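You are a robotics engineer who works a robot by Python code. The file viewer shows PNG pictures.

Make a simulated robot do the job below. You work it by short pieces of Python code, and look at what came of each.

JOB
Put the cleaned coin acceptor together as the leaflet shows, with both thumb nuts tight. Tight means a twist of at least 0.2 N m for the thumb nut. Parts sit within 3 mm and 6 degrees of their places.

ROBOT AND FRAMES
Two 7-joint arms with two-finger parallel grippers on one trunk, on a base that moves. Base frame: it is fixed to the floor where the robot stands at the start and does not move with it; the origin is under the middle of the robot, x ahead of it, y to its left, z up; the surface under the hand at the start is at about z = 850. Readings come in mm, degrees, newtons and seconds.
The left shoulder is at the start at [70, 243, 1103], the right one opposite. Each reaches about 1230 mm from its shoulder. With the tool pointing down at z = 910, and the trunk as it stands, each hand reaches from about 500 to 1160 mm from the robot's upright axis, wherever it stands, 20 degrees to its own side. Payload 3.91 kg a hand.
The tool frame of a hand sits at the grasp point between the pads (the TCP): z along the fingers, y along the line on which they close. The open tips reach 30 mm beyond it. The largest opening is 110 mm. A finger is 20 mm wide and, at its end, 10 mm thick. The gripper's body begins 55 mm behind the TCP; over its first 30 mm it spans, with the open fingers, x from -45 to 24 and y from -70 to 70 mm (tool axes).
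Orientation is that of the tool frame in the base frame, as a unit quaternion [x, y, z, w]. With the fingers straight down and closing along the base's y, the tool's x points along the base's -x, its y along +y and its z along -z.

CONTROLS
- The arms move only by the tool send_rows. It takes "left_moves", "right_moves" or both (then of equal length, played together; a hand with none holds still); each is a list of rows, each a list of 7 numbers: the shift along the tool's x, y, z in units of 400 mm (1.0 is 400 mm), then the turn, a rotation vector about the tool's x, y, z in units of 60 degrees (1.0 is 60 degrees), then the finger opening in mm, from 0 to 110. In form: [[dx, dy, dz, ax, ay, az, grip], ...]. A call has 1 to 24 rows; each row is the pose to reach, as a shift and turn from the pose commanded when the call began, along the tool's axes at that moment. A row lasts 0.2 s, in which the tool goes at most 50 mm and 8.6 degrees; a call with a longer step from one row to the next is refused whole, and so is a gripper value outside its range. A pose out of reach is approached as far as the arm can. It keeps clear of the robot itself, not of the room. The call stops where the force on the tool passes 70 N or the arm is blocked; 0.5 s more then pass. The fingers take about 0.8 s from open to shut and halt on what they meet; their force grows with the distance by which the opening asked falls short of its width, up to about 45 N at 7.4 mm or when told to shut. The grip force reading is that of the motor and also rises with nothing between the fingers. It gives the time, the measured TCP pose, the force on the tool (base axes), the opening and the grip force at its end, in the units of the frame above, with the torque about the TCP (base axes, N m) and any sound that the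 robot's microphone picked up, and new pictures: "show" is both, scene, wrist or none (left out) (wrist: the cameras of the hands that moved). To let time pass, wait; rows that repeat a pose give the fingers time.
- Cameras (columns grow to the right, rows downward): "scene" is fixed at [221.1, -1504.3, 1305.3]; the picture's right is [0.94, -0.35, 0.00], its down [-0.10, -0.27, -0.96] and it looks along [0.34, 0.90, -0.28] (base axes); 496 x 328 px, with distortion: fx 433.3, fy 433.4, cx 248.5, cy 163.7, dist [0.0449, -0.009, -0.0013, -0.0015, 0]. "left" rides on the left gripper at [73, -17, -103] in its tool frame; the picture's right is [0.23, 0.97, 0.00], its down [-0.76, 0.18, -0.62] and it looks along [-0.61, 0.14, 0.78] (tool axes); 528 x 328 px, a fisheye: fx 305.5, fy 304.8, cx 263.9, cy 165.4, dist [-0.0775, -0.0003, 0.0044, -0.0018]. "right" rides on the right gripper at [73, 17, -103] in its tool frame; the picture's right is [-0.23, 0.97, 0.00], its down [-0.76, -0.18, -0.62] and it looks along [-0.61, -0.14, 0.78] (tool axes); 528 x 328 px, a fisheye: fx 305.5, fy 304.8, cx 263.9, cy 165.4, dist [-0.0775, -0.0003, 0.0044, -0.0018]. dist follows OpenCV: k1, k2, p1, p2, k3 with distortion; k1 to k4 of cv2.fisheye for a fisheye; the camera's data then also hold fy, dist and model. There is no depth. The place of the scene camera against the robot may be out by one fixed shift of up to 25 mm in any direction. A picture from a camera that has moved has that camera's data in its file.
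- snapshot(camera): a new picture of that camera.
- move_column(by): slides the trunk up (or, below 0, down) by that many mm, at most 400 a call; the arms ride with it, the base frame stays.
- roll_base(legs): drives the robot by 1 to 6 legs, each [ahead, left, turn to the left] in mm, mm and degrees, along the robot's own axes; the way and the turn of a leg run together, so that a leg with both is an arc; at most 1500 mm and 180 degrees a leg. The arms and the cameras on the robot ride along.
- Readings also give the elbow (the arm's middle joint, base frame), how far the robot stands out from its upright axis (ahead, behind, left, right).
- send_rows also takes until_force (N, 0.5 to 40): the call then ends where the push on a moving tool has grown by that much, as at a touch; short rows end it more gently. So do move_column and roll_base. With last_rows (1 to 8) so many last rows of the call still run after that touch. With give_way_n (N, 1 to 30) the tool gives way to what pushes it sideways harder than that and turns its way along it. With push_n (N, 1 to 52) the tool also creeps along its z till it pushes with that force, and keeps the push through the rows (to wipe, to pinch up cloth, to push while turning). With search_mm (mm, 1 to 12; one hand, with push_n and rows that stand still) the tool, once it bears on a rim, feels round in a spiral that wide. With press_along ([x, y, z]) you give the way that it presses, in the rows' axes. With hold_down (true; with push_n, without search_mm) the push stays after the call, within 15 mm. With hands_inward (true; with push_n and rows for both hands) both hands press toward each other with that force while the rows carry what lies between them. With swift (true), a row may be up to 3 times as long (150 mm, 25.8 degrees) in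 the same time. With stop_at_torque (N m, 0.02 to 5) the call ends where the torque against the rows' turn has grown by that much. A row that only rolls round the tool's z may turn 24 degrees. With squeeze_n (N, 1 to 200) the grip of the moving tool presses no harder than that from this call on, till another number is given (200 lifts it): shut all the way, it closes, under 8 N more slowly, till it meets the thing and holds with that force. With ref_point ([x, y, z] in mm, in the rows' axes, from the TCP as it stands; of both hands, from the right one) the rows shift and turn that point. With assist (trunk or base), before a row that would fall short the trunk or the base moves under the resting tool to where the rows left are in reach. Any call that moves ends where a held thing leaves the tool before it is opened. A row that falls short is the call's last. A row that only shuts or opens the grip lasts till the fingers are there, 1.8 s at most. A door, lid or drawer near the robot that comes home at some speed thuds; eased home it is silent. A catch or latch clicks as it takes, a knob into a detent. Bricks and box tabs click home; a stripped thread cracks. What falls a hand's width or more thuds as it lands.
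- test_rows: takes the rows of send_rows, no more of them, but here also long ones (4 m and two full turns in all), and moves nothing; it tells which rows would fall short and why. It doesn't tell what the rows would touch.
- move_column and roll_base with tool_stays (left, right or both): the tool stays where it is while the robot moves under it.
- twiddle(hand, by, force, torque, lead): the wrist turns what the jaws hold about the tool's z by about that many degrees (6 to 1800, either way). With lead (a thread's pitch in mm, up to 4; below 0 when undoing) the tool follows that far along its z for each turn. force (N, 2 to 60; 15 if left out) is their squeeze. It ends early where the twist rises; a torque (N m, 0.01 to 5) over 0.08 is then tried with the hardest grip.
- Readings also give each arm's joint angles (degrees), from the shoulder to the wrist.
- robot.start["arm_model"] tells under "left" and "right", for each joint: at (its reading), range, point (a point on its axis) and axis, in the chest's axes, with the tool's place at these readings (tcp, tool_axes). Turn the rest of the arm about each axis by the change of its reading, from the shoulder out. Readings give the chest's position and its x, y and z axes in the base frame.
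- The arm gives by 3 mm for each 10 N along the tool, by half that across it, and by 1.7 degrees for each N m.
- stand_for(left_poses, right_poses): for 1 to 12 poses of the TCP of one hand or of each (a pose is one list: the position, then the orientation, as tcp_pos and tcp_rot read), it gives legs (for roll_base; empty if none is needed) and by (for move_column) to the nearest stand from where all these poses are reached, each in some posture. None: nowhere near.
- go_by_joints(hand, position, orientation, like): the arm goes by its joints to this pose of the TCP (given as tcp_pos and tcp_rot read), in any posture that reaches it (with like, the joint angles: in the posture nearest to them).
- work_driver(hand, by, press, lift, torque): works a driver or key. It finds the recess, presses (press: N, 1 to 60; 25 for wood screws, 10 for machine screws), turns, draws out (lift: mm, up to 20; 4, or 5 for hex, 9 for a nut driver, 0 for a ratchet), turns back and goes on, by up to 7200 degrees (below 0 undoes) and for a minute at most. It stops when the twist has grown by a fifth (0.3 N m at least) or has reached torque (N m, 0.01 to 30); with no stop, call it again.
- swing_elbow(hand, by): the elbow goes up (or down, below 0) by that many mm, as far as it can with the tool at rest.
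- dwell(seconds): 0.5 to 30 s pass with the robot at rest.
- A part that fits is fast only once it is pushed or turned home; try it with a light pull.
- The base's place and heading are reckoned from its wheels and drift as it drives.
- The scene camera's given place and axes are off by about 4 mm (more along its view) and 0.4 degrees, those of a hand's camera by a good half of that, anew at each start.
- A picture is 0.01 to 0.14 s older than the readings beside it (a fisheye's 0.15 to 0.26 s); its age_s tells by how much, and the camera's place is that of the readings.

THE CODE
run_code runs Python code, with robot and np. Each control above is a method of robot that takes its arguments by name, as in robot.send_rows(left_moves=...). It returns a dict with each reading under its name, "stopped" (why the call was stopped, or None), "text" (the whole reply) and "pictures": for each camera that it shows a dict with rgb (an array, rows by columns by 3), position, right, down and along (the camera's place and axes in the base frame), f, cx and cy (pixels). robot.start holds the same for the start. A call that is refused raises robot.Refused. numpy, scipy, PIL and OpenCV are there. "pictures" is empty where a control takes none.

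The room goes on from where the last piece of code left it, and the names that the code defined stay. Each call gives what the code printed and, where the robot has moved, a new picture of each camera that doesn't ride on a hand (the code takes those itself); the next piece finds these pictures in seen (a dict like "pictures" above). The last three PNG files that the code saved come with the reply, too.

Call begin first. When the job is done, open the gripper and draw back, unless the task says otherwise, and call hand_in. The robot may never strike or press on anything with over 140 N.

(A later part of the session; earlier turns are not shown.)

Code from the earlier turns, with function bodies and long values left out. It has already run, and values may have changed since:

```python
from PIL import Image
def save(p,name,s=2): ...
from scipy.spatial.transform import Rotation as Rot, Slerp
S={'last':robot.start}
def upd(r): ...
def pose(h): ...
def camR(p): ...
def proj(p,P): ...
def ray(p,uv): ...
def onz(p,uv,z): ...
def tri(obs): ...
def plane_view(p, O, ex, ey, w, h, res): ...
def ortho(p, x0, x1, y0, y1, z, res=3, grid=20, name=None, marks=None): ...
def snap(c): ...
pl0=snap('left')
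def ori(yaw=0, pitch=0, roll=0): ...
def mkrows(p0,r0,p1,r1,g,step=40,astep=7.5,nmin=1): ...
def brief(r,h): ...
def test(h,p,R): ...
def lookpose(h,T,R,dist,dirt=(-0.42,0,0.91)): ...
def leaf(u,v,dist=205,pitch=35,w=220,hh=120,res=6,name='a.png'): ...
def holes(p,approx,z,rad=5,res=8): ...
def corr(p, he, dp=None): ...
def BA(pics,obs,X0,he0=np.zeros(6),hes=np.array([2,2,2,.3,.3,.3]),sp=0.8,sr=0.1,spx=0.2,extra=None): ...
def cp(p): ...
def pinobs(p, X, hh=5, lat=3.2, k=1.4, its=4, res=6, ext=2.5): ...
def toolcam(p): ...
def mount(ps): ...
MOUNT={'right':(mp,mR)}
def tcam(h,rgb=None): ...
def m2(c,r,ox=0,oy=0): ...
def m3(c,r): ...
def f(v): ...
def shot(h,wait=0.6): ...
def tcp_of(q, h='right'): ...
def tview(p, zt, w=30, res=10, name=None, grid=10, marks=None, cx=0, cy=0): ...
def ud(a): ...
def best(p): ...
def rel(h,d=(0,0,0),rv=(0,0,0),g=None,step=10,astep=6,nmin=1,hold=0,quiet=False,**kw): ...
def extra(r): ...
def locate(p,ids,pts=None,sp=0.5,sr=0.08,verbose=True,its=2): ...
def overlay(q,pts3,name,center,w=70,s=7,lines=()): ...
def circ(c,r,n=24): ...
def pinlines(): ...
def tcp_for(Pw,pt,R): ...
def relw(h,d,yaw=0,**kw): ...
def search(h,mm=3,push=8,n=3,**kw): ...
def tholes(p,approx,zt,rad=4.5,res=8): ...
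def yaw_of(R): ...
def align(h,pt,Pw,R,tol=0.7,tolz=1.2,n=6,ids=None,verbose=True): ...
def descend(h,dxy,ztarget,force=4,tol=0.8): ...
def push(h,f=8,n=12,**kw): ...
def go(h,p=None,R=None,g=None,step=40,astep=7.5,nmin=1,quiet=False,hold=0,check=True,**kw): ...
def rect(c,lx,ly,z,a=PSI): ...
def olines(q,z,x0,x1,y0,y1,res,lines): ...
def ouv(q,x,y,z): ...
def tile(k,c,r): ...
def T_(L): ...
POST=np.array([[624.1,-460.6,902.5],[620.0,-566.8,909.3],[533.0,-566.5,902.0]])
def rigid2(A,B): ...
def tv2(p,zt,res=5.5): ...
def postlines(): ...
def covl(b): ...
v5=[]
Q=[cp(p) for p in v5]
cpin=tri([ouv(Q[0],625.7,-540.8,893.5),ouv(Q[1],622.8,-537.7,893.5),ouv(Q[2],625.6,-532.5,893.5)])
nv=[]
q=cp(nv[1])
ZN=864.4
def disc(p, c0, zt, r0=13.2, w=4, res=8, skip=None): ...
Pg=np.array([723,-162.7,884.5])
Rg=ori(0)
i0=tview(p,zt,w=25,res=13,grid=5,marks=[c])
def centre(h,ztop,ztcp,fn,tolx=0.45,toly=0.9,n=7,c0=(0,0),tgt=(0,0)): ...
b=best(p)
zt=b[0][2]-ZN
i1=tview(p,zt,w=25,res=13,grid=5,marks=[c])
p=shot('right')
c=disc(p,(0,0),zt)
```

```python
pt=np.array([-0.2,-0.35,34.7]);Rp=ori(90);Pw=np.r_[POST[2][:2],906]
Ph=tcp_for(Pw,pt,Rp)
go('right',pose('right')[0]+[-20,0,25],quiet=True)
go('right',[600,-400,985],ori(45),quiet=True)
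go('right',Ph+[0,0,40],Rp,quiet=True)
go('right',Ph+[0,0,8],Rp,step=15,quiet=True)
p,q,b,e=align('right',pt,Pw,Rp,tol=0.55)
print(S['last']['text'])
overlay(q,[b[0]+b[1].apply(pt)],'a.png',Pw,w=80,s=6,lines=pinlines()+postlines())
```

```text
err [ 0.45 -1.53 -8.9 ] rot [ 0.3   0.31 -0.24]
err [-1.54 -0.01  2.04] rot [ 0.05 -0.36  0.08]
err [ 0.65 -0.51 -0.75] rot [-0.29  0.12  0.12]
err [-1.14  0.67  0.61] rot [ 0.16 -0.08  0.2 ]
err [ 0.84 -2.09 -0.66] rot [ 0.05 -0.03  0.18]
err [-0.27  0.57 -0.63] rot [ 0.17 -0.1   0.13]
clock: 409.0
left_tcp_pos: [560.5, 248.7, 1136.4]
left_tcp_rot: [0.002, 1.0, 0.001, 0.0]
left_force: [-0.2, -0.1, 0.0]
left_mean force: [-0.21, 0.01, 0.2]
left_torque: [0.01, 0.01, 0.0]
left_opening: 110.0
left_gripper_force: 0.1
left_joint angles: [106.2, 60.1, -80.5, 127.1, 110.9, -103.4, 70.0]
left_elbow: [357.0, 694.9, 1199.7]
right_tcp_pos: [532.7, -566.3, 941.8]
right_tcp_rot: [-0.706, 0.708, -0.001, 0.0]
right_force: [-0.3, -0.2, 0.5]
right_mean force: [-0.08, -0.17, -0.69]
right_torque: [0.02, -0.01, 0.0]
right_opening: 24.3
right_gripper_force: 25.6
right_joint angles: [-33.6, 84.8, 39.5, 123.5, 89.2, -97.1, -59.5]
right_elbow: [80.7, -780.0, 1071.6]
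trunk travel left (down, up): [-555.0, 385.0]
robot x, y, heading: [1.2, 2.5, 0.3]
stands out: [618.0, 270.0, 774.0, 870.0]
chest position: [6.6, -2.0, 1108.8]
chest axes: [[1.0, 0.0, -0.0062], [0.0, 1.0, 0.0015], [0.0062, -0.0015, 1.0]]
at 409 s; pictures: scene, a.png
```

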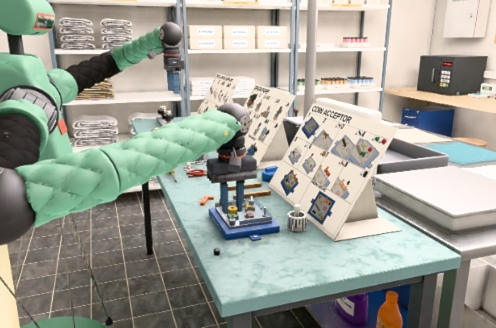

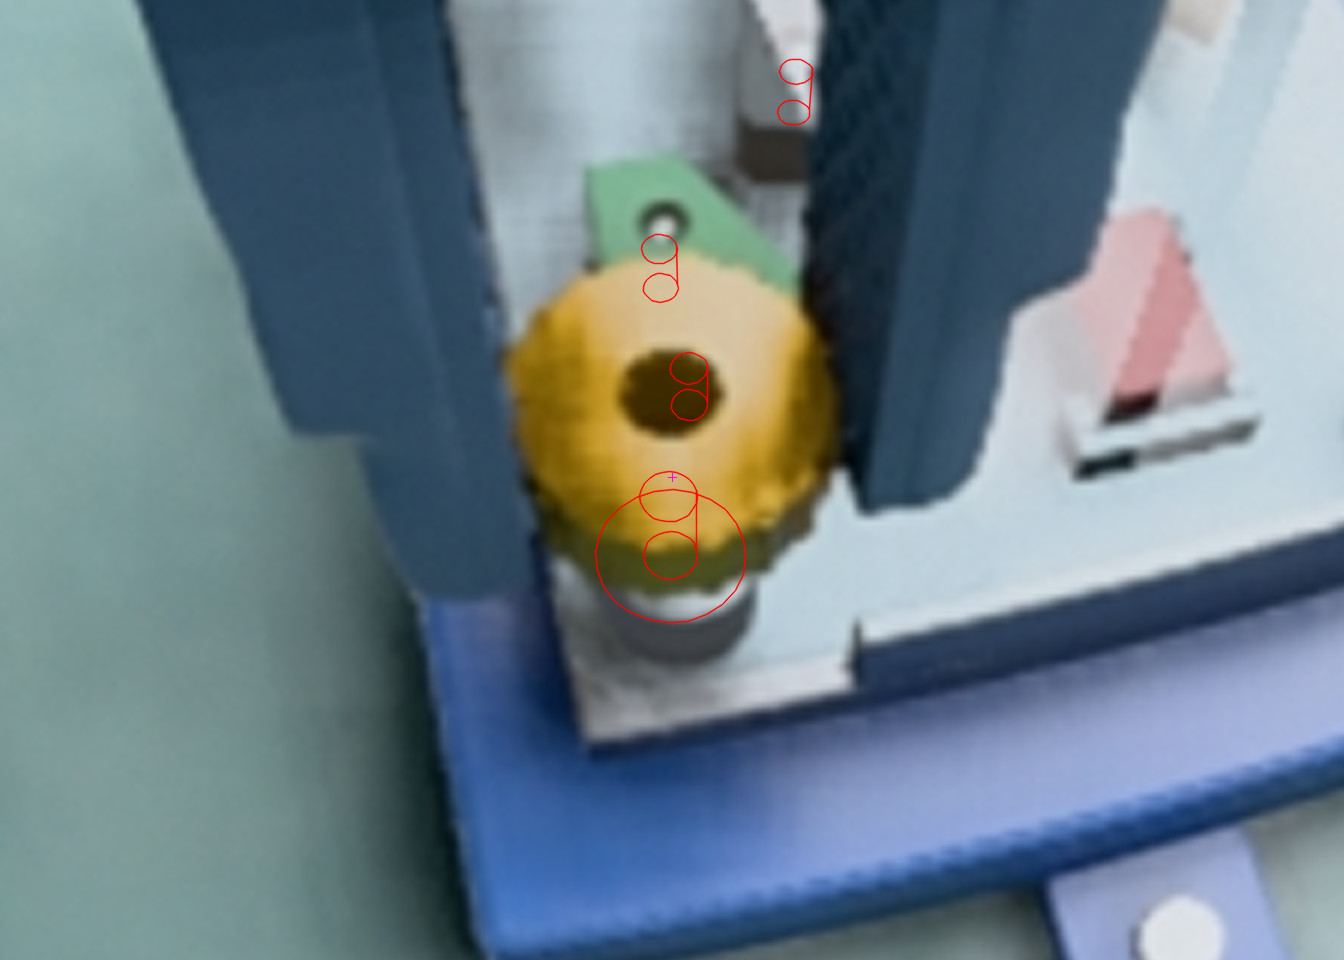

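```python
relw('right',(-0.3,0.7,-12),step=0.8,until_force=3)
p=shot('right');b=best(p);print(b[0]+b[1].apply(pt),S['last']['right_mean force'])
push('right',5,8)
p=shot('right');q=cp(p);b=best(p);print(b[0]+b[1].apply(pt),S['last']['right_mean force'])
tview(p,20.8,w=25,res=13,grid=5,name='a.png');print(disc(p,(0,0),20.8))
```

```text
right t412.3 pos [ 534.9 -566.   930.8] ypr [89.84  0.08  0.08] F [-0.3, 2.8, 0.2] T [0.07, 0.0, -0.01] open 24.2 gf 25.1 stop stopped in row 14 (right hand): the force on the tool changed by as much as was asked; the commanded pose now lies on the row's line, as far along as the tool got 
[ 534.65 -566.08  896.6 ] [-0.93, 2.38, 0.14]
right t414.7 pos [ 534.9 -566.   930.8] ypr [89.84  0.08  0.08] F [-1.7, 2.1, 5.1] T [0.03, 0.06, -0.01] open 24.2 gf 25.4 stop None 
[ 534.61 -566.13  896.58] [-0.71, 2.76, 5.23]
[-0.5   0.34]
at 415 s; pictures: scene, a.png
```

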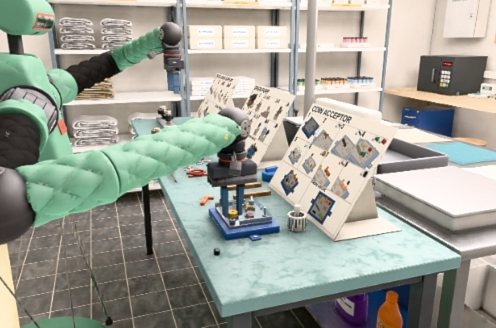

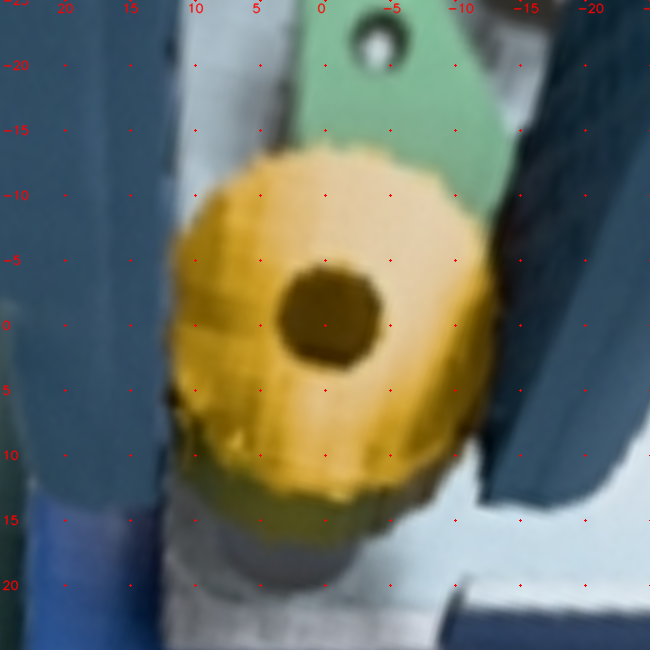

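```python
relw('right',(-0.1,0.4,0),quiet=True,hold=2);print(S['last']['right_mean force'])
r=rel('right',rv=(0,0,210),astep=10,push_n=4,stop_at_torque=0.15)
print(r['text'])
p=shot('right');b=best(p);print(b[0]+b[1].apply(pt),S['last']['right_mean force'],S['last']['right_torque'])
tview(p,20.8,w=25,res=13,grid=5,name='a.png');print(disc(p,(0,0),20.8))
```

```text
[-1.24, 2.22, 4.67]
right t420.7 pos [ 534.3 -564.6  931.1] ypr [-120.25   -0.1     0.06] F [3.3, 3.8, 2.1] T [0.18, -0.13, 0.01] open 23.4 gf 24.7 stop None 
clock: 420.7
left_tcp_pos: [560.5, 248.9, 1136.4]
left_tcp_rot: [0.001, 1.0, 0.001, 0.0]
left_force: [0.6, -0.2, -0.2]
left_torque: [0.01, -0.02, -0.02]
left_opening: 110.0
left_gripper_force: 0.0
left_joint angles: [106.3, 60.1, -80.5, 127.1, 110.9, -103.4, 70.1]
left_elbow: [357.6, 691.8, 1205.4]
right_tcp_pos: [534.3, -564.6, 931.1]
right_tcp_rot: [0.867, 0.498, 0.001, 0.0]
right_force: [3.3, 3.8, 2.1]
right_torque: [0.18, -0.13, 0.01]
right_opening: 23.4
right_gripper_force: 24.7
right_joint angles: [-25.0, 83.4, 30.7, 123.5, 87.8, -97.6, 150.5]
right_elbow: [80.0, -778.7, 1056.8]
right joints allow a turn about the tool's z of: [20.0, -320.0]
trunk travel left (down, up): [-555.0, 385.0]
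robot x, y, heading: [1.2, 2.5, 0.3]
stands out: [618.0, 270.0, 774.0, 869.0]
chest position: [6.3, -1.0, 1108.9]
chest axes: [[1.0, 0.0002, -0.0063], [-0.0002, 1.0, 0.0009], [0.0063, -0.0009, 1.0]]
[ 534.06 -564.64  896.38] [4.22, 4.01, 1.92] [0.12, -0.15, 0.05]
[-0.07  0.11]
at 421 s; pictures: scene, a.png
```

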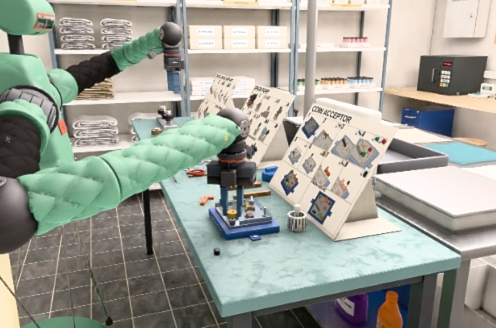

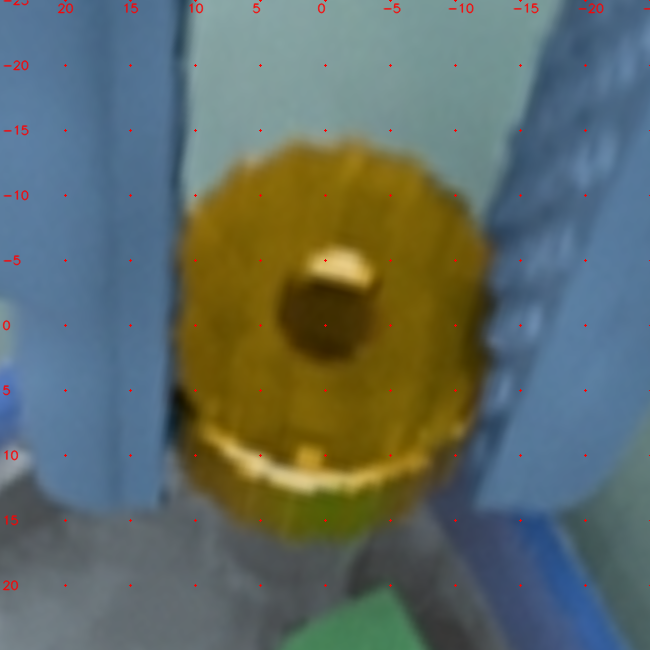

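```python
relw('right',(0.6,0.6,0),quiet=True,hold=2);print(S['last']['right_mean force'])
r=upd(robot.twiddle(hand='right',by=720,force=15,lead=0.8));brief(r,'right');extra(r)
p=shot('right');q=cp(p);b=best(p);print(b[0],S['last']['right_mean force'],S['last']['right_torque'])
overlay(q,[],'a.png',[533,-566.5,900],w=70,s=6,lines=[circ([533,-566.5,907.2],13.2),circ([533,-566.5,907.2],3.8)])
```

```text
[0.33, 2.27, 2.25]
right t468.7 pos [ 534.  -565.8  928.9] ypr [-121.02    0.62    0.17] F [-0.3, -0.6, 0.5] T [0.02, 0.0, 0.0] open 37.7 gf 0.0 stop None 
   | fingers rolled: 720.0 / strokes: 5
[ 533.98 -565.96  928.64] [0.16, 0.09, 0.0] [0.01, -0.02, 0.03]
at 469 s; pictures: scene, a.png
```

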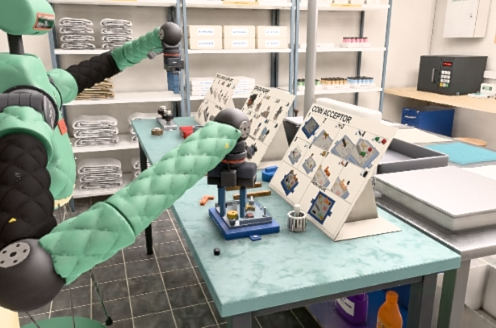

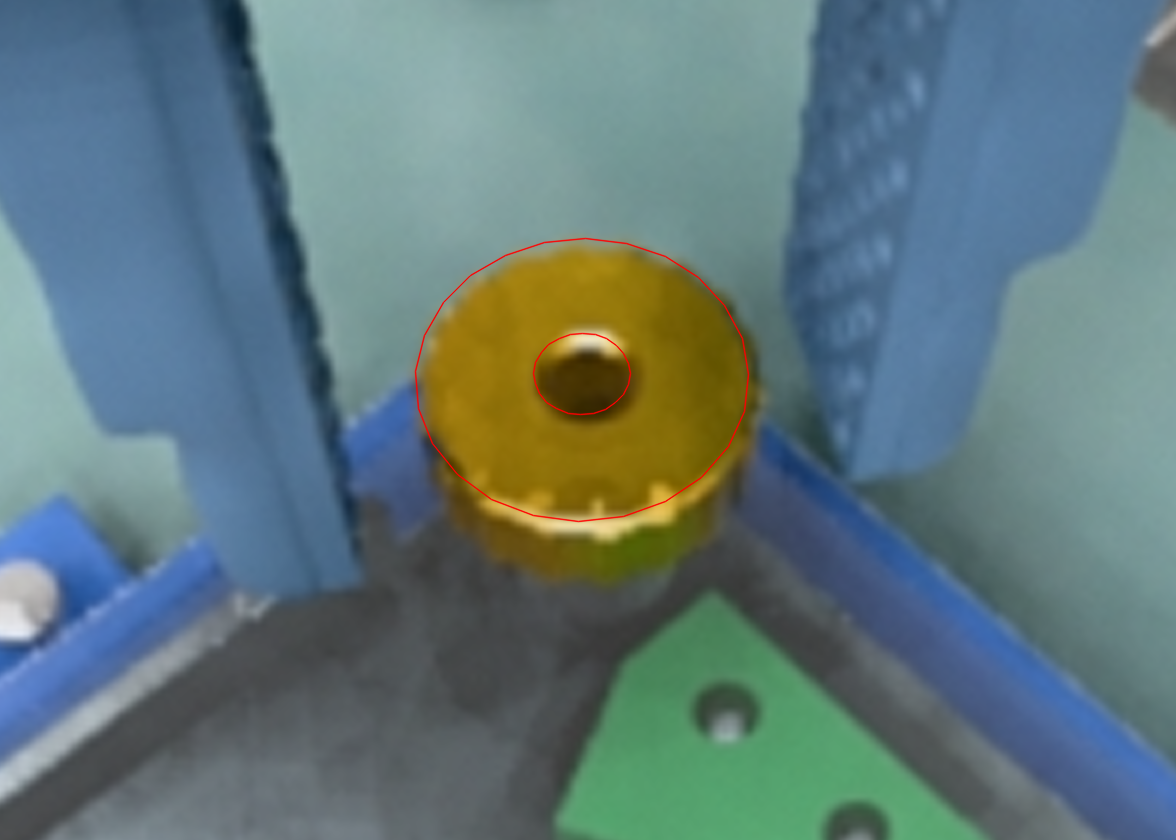

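```python
r=upd(robot.twiddle(hand='right',by=720,force=15,lead=0.8,torque=0.3));brief(r,'right');extra(r);print({k:v for k,v in r.items() if not k.startswith(('left','right','chest','text','pictures'))})
p=shot('right');q=cp(p);b=best(p);print(b[0],S['last']['right_mean force'],S['last']['right_torque'])
overlay(q,[],'a.png',[533,-566.5,900],w=70,s=6,lines=[circ([533,-566.5,907.2],13.2),circ([533,-566.5,907.2],3.8)])
```

```text
right t535.7 pos [ 534.  -565.7  928.6] ypr [-6.31 -0.35  0.1 ] F [-0.1, -0.9, 0.0] T [0.0, 0.02, 0.02] open 37.6 gf 0.2 stop the twist at the wrist rose to the torque asked for 
   | fingers rolled: 601.0 / strokes: 7 / stopped: the twist at the wrist rose to the torque asked for
{'stopped': 'the twist at the wrist rose to the torque asked for', 'clock': 535.7, 'trunk travel left (down, up)': [-555.0, 385.0], 'robot x, y, heading': [1.2, 2.5, 0.3], 'stands out': [618.0, 270.0, 774.0, 861.0], 'fingers rolled': 601.0, 'strokes': 7}
[ 534.34 -565.38  928.69] [-0.1, -0.36, -0.04] [-0.05, -0.03, -0.01]
at 536 s; pictures: scene, a.png
```

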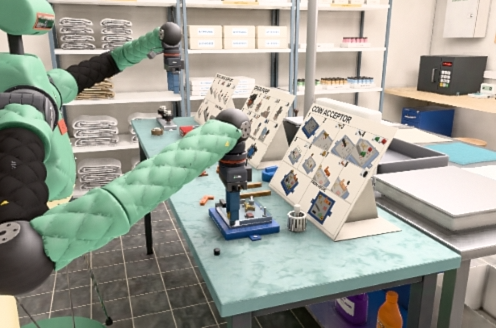

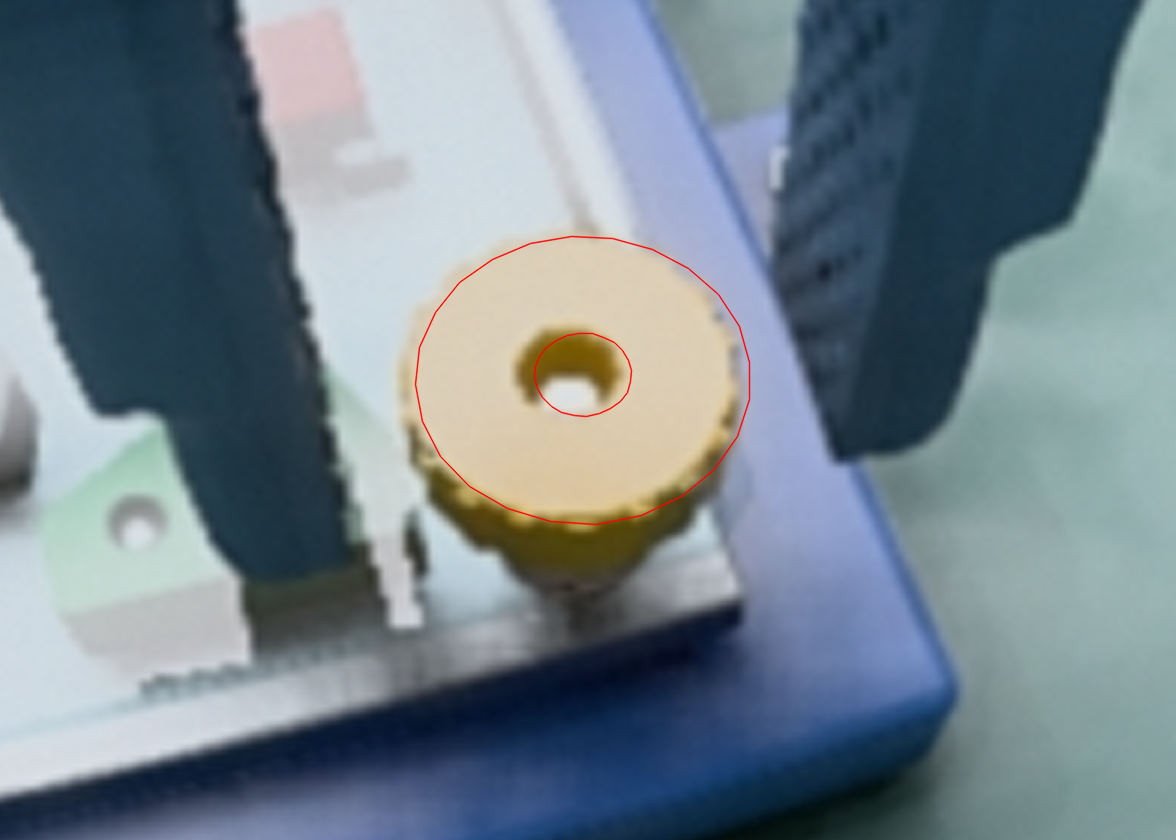

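```python
rel('right',(0,0,-20),step=5,g=42,quiet=True)
rel('right',(0,0,-50),step=15,quiet=True)
go('right',[540,-620,1020],ori(0),quiet=True)
MOUNT['left']=(np.array([73,-17,-103.]),(Rot.from_quat(robot.start['left_tcp_rot']).inv()*Rot.from_matrix(camR(pl0).T)))
print(MOUNT['left'][1].as_matrix().T)
ln=[]
for yaw,pitch,dist in [(0,-10,240),(0,15,230)]:
    R=ori(yaw,pitch);P=lookpose('left',[581,294,860],R,dist,(-0.45,0.05,0.89));print(P);go('left',P,R,g=70,quiet=True);ln.append(shot('left'))
Image.fromarray(np.hstack([ortho(cp(p),540,680,230,350,864.4,6,10) for p in ln])).save('a.png')
test('left',[581,294,885],ori(0))
```

```text
[[ 0.23  0.97  0.  ]
 [-0.76  0.18 -0.62]
 [-0.61  0.14  0.78]]
[565.64 298.98 975.33]
[525.   299.48 950.59]
every row is in reach
at 544 s; pictures: scene, a.png
```

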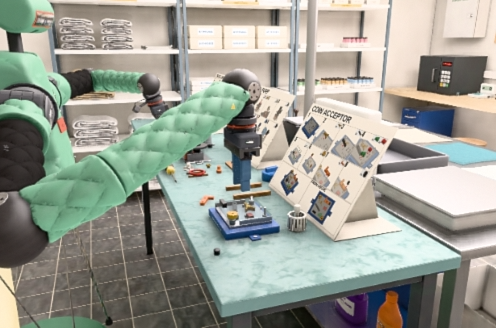

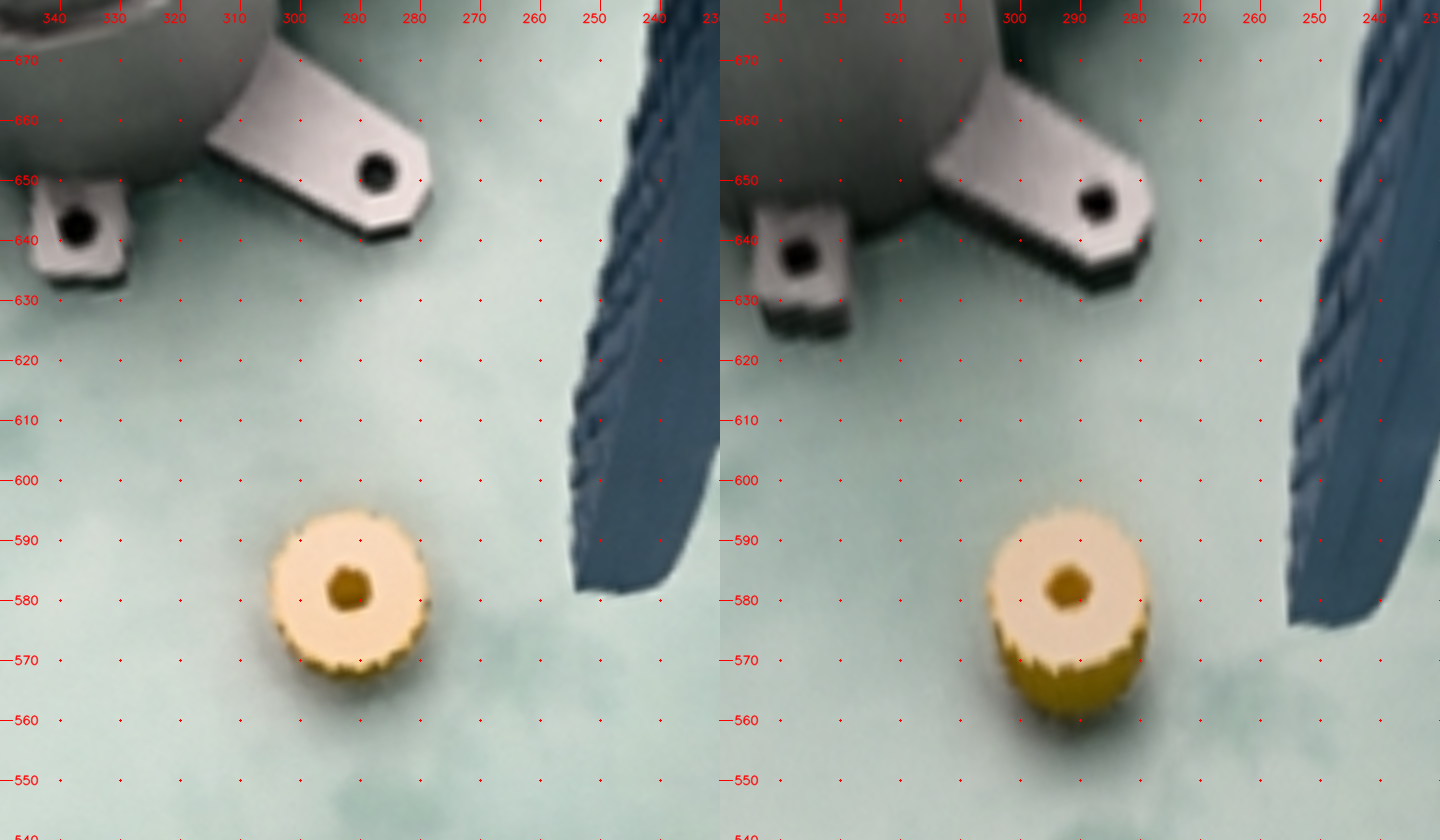

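```python
Pg=np.array([581.8,291.8,884.5]);Rg=ori(0)
go('left',Pg+[-10,0,70],Rg,g=44,quiet=True)
go('left',Pg+[0,0,17],Rg,step=8,until_force=5)
print(S['last']['left_elbow'])
p=shot('left');b=best(p);zt=b[0][2]-ZN;c=disc(p,(0,0),zt);print(b[0],zt,c)
i0=tview(p,zt,w=30,res=11,grid=5,marks=[c])
p,b=descend('left',c,884.5)
zt=b[0][2]-ZN;c=disc(p,(0,0),zt);print(zt,c)
Image.fromarray(np.hstack([i0,tview(p,zt,w=30,res=11,grid=5,marks=[c])])).save('a.png')
```

```text
left t547.4 pos [582.6 291.3 901.9] ypr [-0.12  0.23  0.34] F [-0.1, -1.3, 0.1] T [-0.01, -0.02, 0.0] open 43.9 gf 0.1 stop None 
[321.4, 721.6, 1099.7]
[582.6  291.61 902.52] 38.117276680453074 [0.74 0.93]
at [580.79 292.85 884.02]
19.618367874243972 [-0.15  0.  ]
at 551 s; pictures: scene, a.png
```

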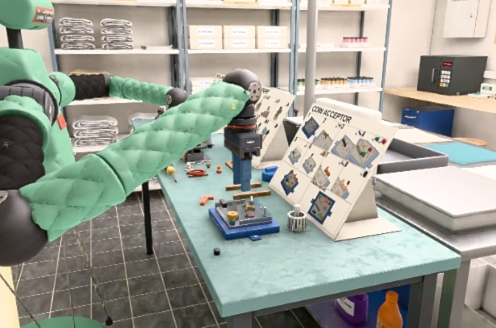

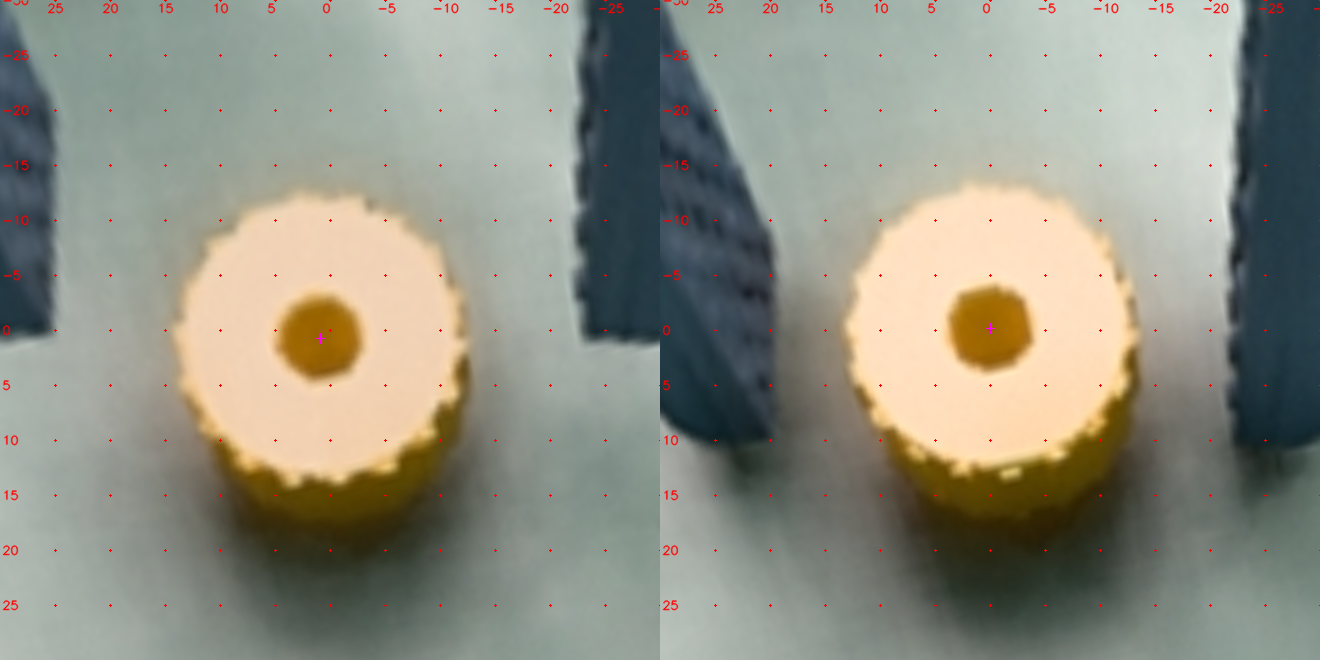

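```python
rel('left',(2.5,0.5,0),quiet=True)
rel('left',g=0,squeeze_n=30,hold=2)
rel('left',(0,0,-40),step=10,quiet=True)
go('left',[560,292,1050],ori(0),quiet=True,step=25)
go('left',[600,-180,1050],ori(0),step=30)
print(S['last']['left_elbow'],S['last']['right_elbow'])
p=shot('left');ortho(cp(p),520,760,-340,-40,850.5,4,20,'a.png')
test('left',[600,-180,884],ori(0))
```

```text
left t553.4 pos [578.8 292.1 882.9] ypr [-0.11  0.23  0.  ] F [0.9, 0.0, 0.3] T [0.02, -0.02, 0.01] open 23.5 gf 24.3 stop None 
left t559.9 pos [ 600.1 -179.3 1045. ] ypr [ 0.   -0.23  0.  ] F [-0.2, 0.1, -1.3] T [-0.01, 0.01, -0.04] open 23.5 gf 24.1 stop None 
[602.7, 323.7, 1189.5] [95.6, -776.3, 1034.7]
every row is in reach
at 560 s; pictures: scene, a.png
```

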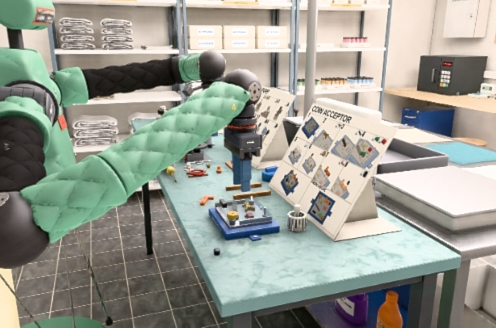

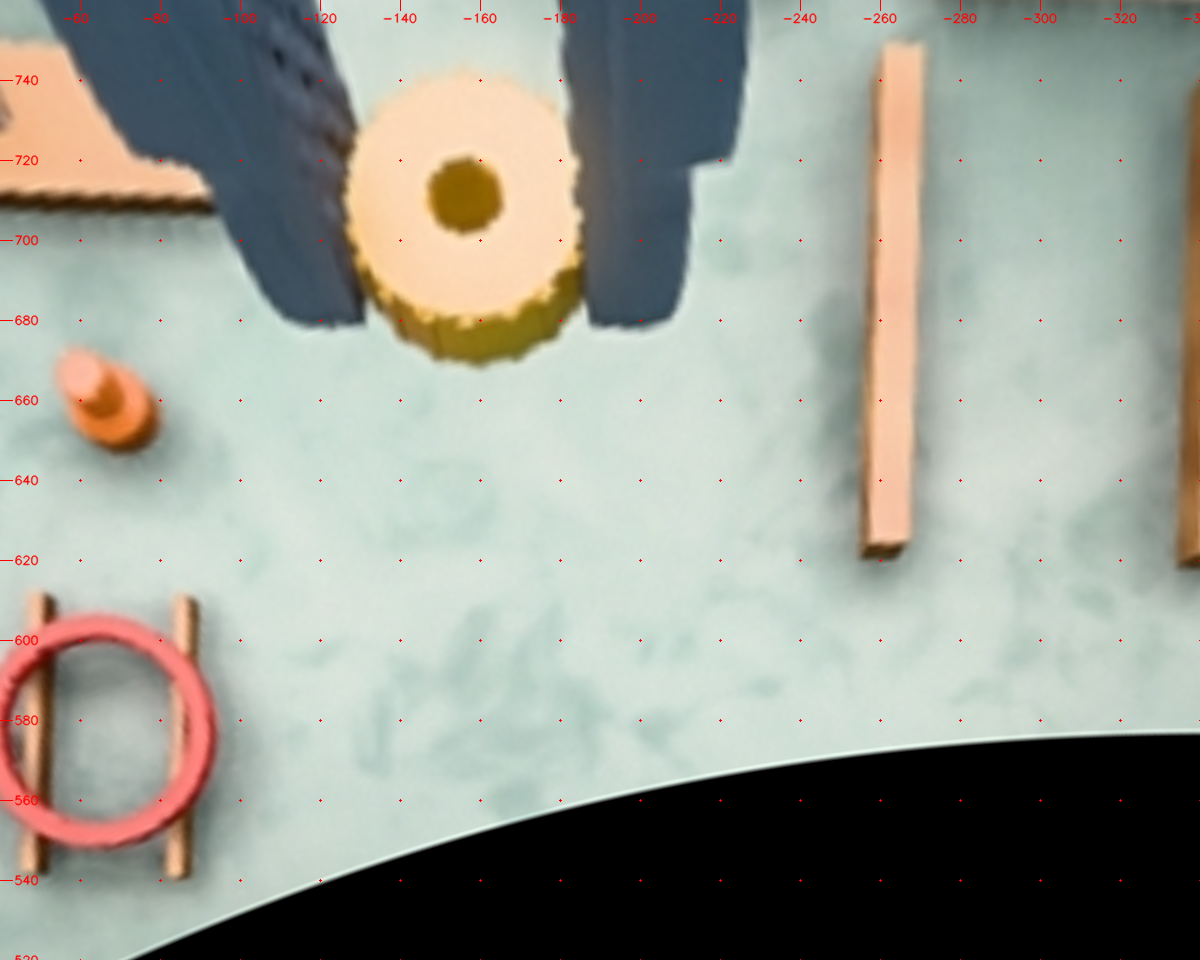

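```python
go('left',[620,-180,940],ori(0),step=15,until_force=6)
print(S['last']['left_elbow'])
im=snap('scene')['rgb'];Image.fromarray(im[20:220,100:330]).resize((1380,1200),Image.LANCZOS).save('a.png')
```

```text
left t565.9 pos [ 618.  -182.   942.5] ypr [ 0.   -0.23  0.  ] F [0.2, 0.1, 0.0] T [0.01, 0.01, 0.0] open 23.5 gf 24.1 stop None 
[608.1, 326.6, 1140.1]
at 566 s; pictures: scene, a.png
```

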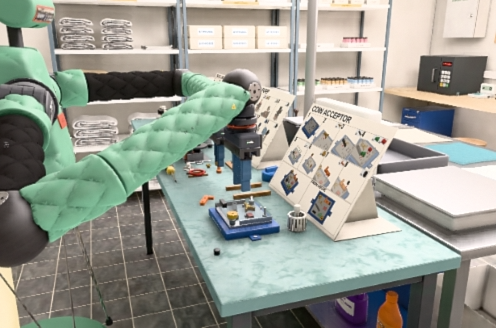

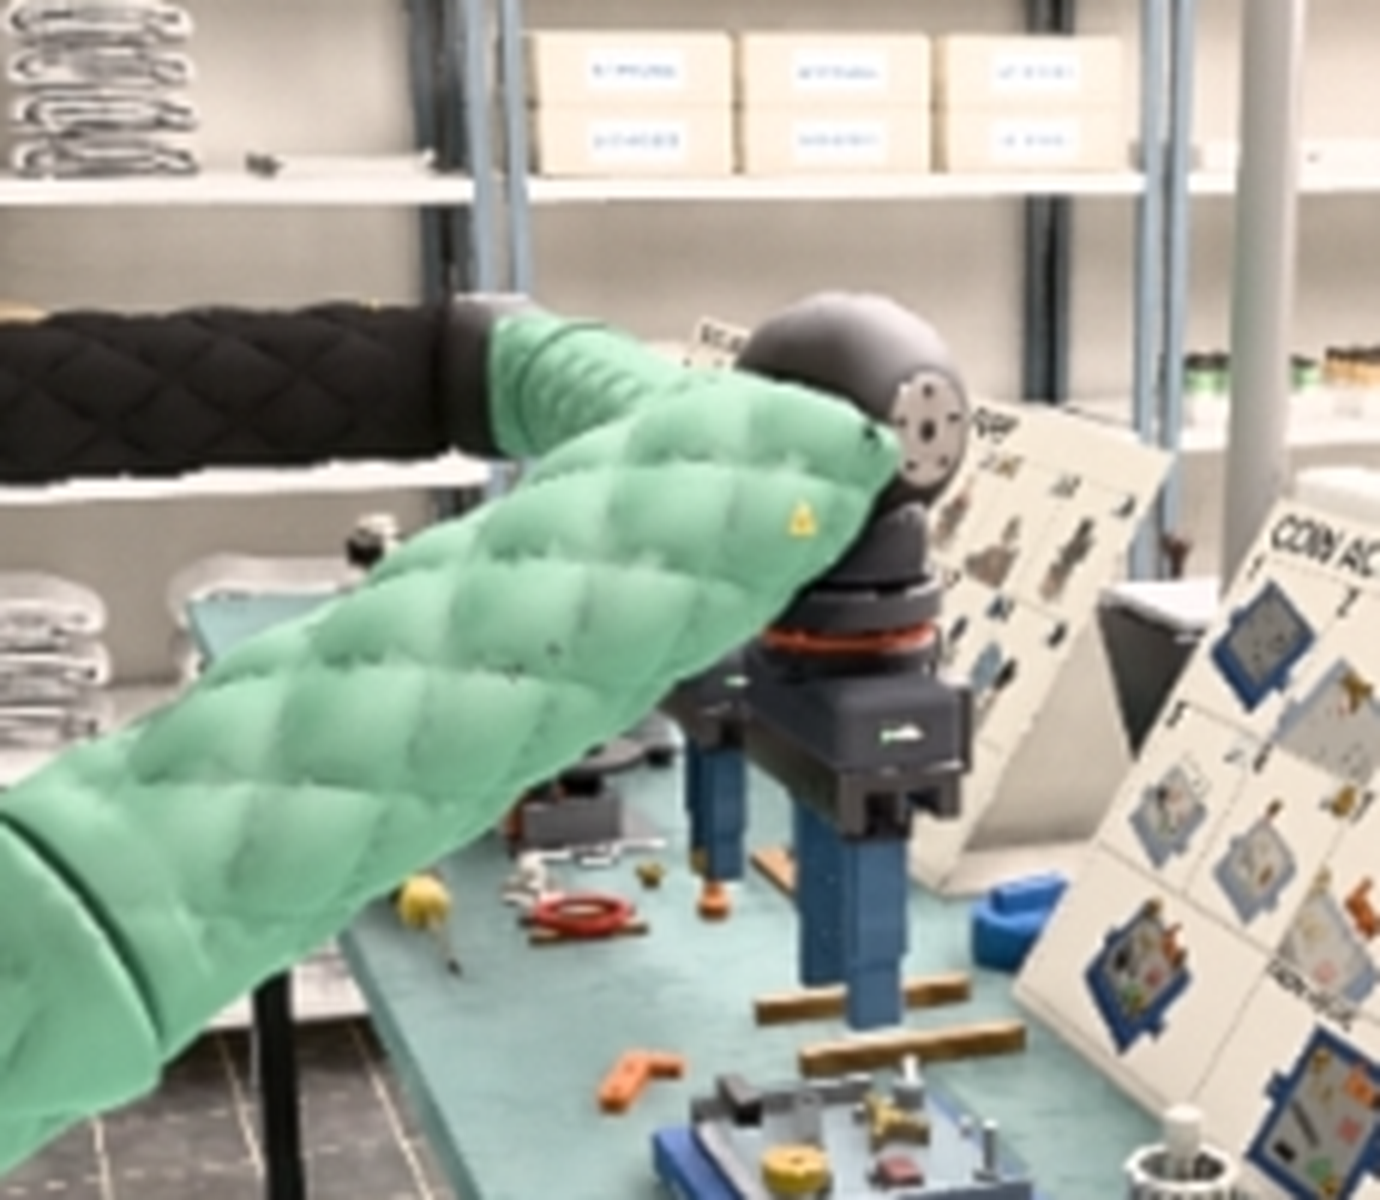

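```python
go('left',[620,-180,893],ori(0),step=8,until_force=6,quiet=True)
rel('left',(0,0,14),step=1,until_force=3)
rel('left',g=42,hold=1,quiet=True)
rel('left',(0,0,-25),step=6,quiet=True)
go('left',[620,-180,1080],ori(0),quiet=True,step=30)
go('left',[560,250,1130],ori(0),quiet=True,g=110)
go('right',[600,-400,1000],ori(0),quiet=True)
Pg=np.array([620,-180,884.5])
go('right',Pg+[0,0,65],ori(0),g=44,quiet=True)
p=shot('right');b=best(p);zt=b[0][2]-ZN;c=disc(p,(0,0),zt);print(b[0],zt,c)
tview(p,zt,w=35,res=10,grid=5,marks=[c],name='a.png')
```

```text
left t571.1 pos [ 621.5 -179.7  883.4] ypr [-0.12  0.23  0.23] F [-1.5, -0.4, 1.7] T [0.0, 0.0, -0.01] open 23.5 gf 24.2 stop stopped in row 12 (left hand): the force on the tool changed by as much as was asked; the commanded pose now lies on the row's line, as far along as the tool got 
[ 620.7  -181.04  948.48] 84.0808365319482 [1.   1.65]
at 583 s; pictures: scene, a.png
```

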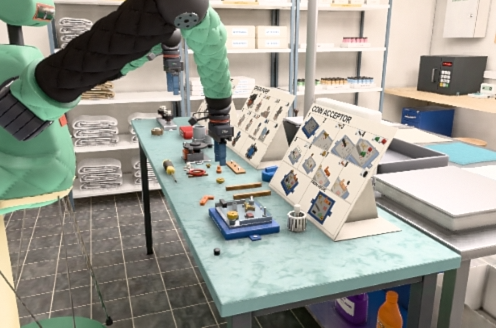

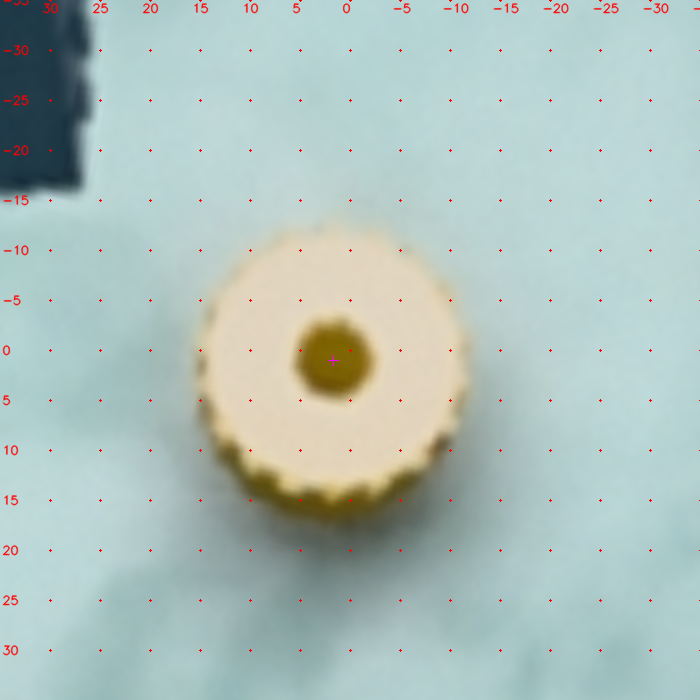

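```python
rel('right',(c[0],c[1],46),step=12,quiet=True)
p=shot('right');b=best(p);zt=b[0][2]-ZN;c=disc(p,(0,0),zt);print(b[0],zt,c)
p,b=descend('right',c,884.5)
p,b,c=centre('right',ZN,884.5,disc,n=9)
rel('right',g=0,squeeze_n=30,hold=2)
p=shot('right');b=best(p);zt=b[0][2]-ZN;c=disc(p,(0,0),zt);print(b[0],zt,c);zb=b[0][2]-850.5
i1=tview(p,zt,w=25,res=13,grid=5,marks=[c])
rel('right',(0,0,-70),step=12,quiet=True)
p=shot('right');c=disc(p,(0,0),zt);print(c)
Image.fromarray(np.hstack([i1,tview(p,zt,w=25,res=13,grid=5,marks=[c])])).save('a.png')
```

```text
[ 621.52 -177.12  902.71] 38.30790548395623 [ 0.79 -2.6 ]
at [ 619.66 -180.91  884.31]
c [-0.26  1.52] z 884.3126404862048
c [-0.3  -0.44] z 884.2346215934313
right t592.1 pos [ 619.6 -179.8  885.2] ypr [-0.23  0.   -0.34] F [-0.3, 0.0, 0.1] T [0.05, -0.02, -0.04] open 23.6 gf 26.2 stop None 
[ 619.38 -179.33  884.68] 20.276014082666734 [-0.98 -0.47]
[-0.99 -0.46]
at 595 s; pictures: scene, a.png
```

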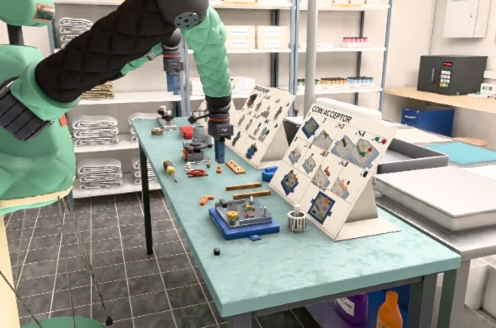

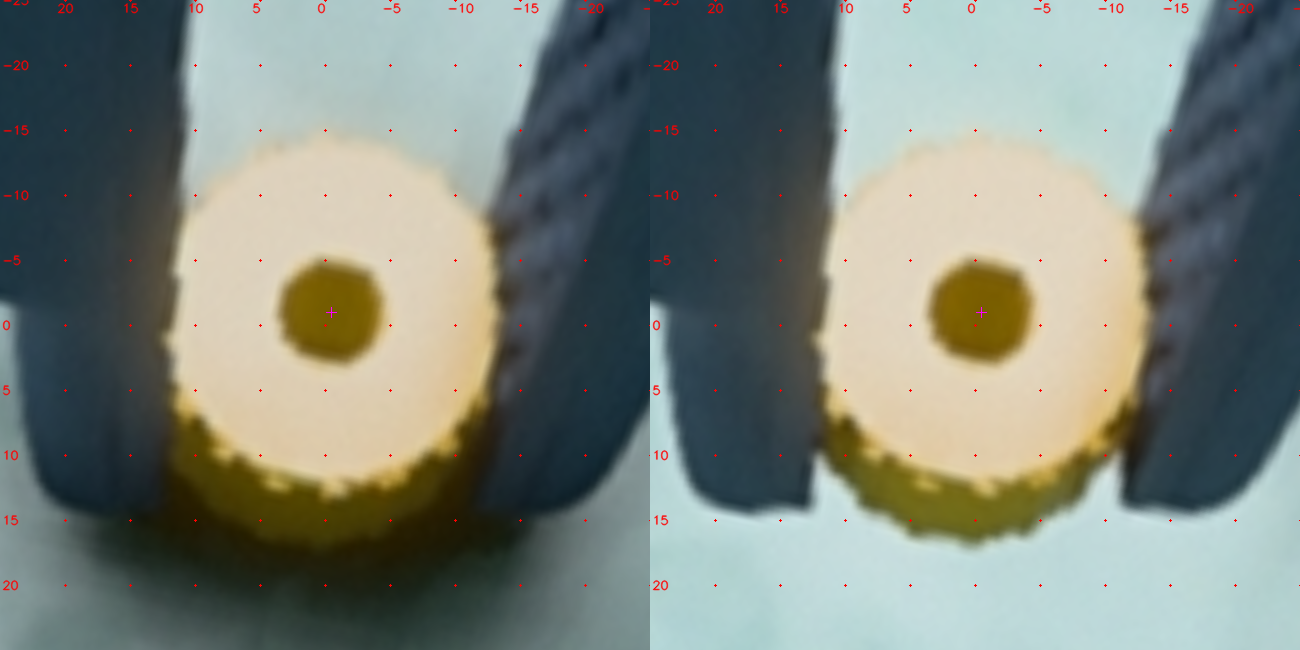

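```python
pt=np.array([-0.9,-0.4,zb]);Rp=ori(90);Pw=np.r_[POST[0][:2]+[0.5,0.5],906.5]
Ph=tcp_for(Pw,pt,Rp)
go('right',pose('right')[0]+[0,0,25],quiet=True)
go('right',[620,-380,985],ori(45),quiet=True)
go('right',Ph+[0,0,40],Rp,quiet=True)
go('right',Ph+[0,0,8],Rp,step=15,quiet=True)
p,q,b,e=align('right',pt,Pw,Rp,tol=0.7,n=8)
overlay(q,[b[0]+b[1].apply(pt)],'a.png',Pw,w=80,s=6,lines=pinlines()+postlines())
if np.hypot(*e[:2])<1.3:
    relw('right',(e[0]*0.7,e[1]*0.7,-13),step=0.8,until_force=3)
    p=shot('right');b=best(p);print(b[0]+b[1].apply(pt),S['last']['right_mean force'])
    push('right',5,8)
    p=shot('right');q=cp(p);b=best(p);print(b[0]+b[1].apply(pt),S['last']['right_mean force'])
    tview(p,zt,w=25,res=13,grid=5,name='b.png');print(disc(p,(0,0),zt))
```

```text
err [-0.72 -0.6  -7.83] rot [ 0.14  0.01 -0.43]
err [ 0.88 -0.67  0.08] rot [0.   0.   0.12]
err [-0.05 -0.67 -1.05] rot [-0.02  0.1   0.03]
right t607.3 pos [ 624.7 -460.8  933.2] ypr [89.84  0.16  0.  ] F [-1.2, 1.8, -1.1] T [0.05, 0.04, 0.0] open 23.6 gf 26.7 stop stopped in row 12 (right hand): the force on the tool changed by as much as was asked; the commanded pose now lies on the row's line, as far along as the tool got 
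[ 624.87 -460.5   899.41] [-0.88, 1.14, -0.88]
right t609.7 pos [ 623.8 -461.   930.8] ypr [89.84  0.08  0.08] F [-4.6, 2.5, 5.3] T [0.04, 0.07, -0.01] open 23.6 gf 26.5 stop None 
[ 624.78 -460.27  897.08] [-5.74, 2.28, 4.06]
[-1.23 -0.42]
at 610 s; pictures: scene, a.png, b.png
```

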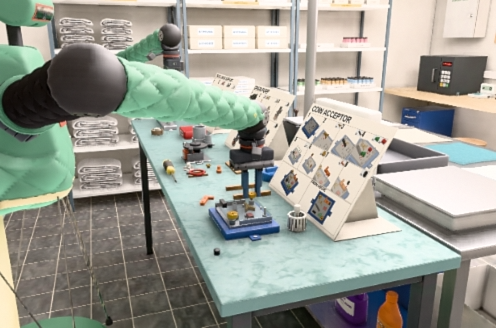

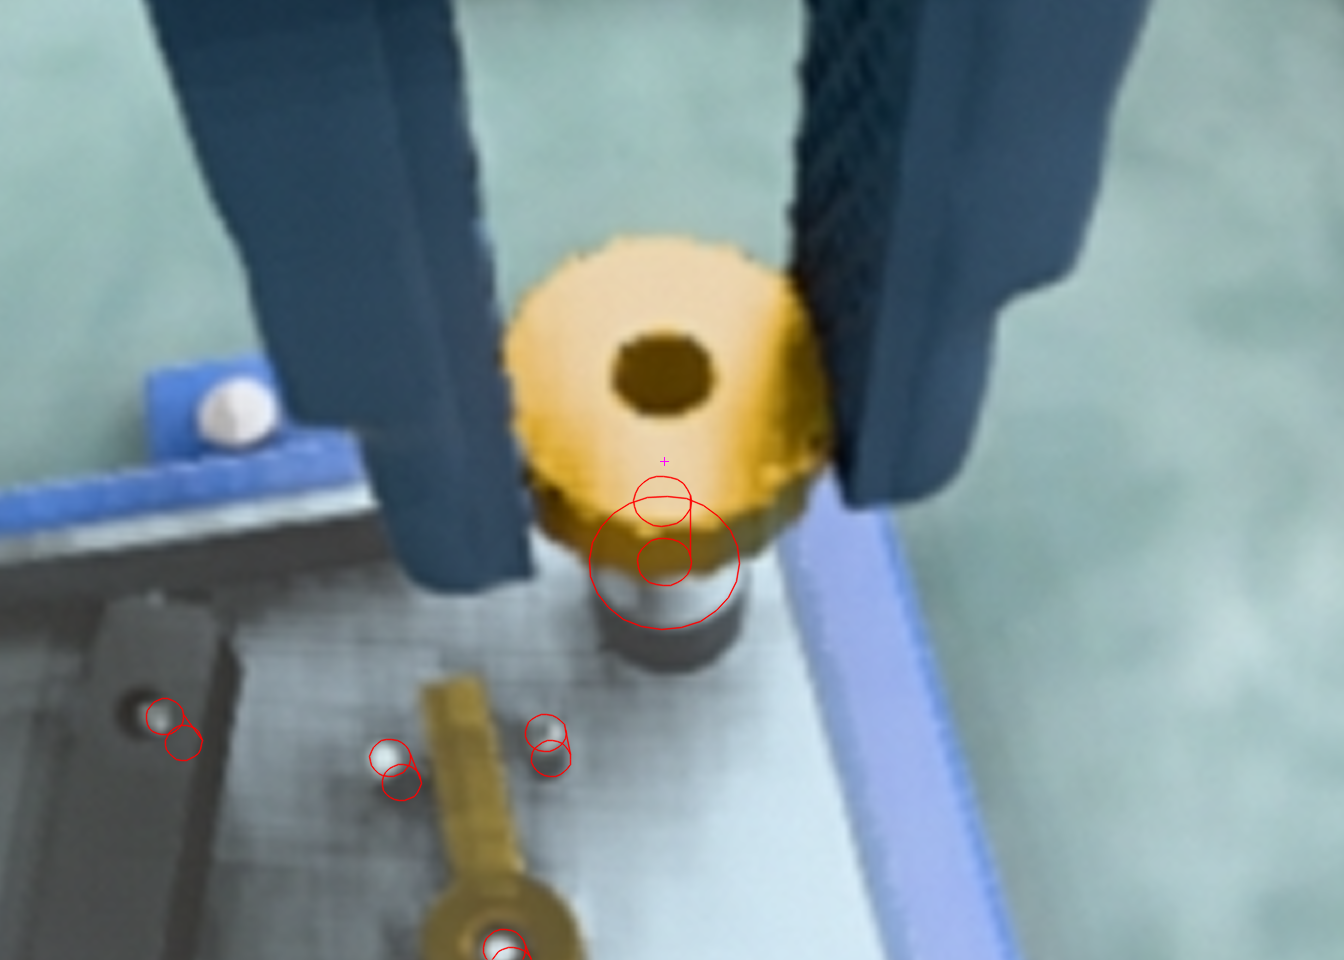

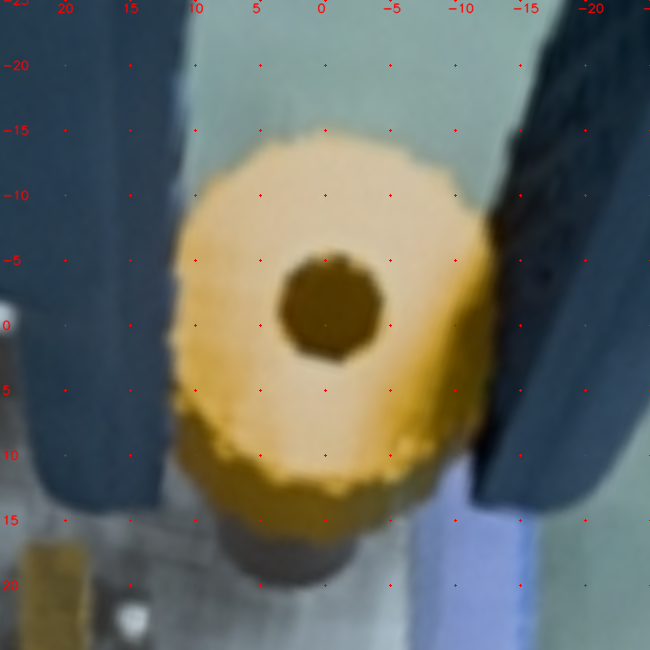

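```python
relw('right',(-1.1,0.5,0),quiet=True,hold=2);print(S['last']['right_mean force'])
r=rel('right',rv=(0,0,210),astep=10,push_n=4,stop_at_torque=0.15,ref_point=[-0.7,-0.2,0])
p=shot('right');b=best(p);print(b[0]+b[1].apply(pt),b[0],S['last']['right_mean force'],S['last']['right_torque'])
tview(p,zt,w=25,res=13,grid=5,name='a.png')
```

```text
[-2.67, 0.0, 6.73]
right t615.7 pos [ 625.  -459.4  930.2] ypr [-120.25   -0.      0.  ] F [-1.0, 0.6, 2.2] T [-0.02, -0.02, 0.01] open 23.6 gf 26.6 stop None 
[ 624.44 -459.94  895.91] [ 625.21 -459.34  930.09] [-1.52, 0.57, 2.21] [0.0, -0.04, -0.02]
at 616 s; pictures: scene, a.png
```

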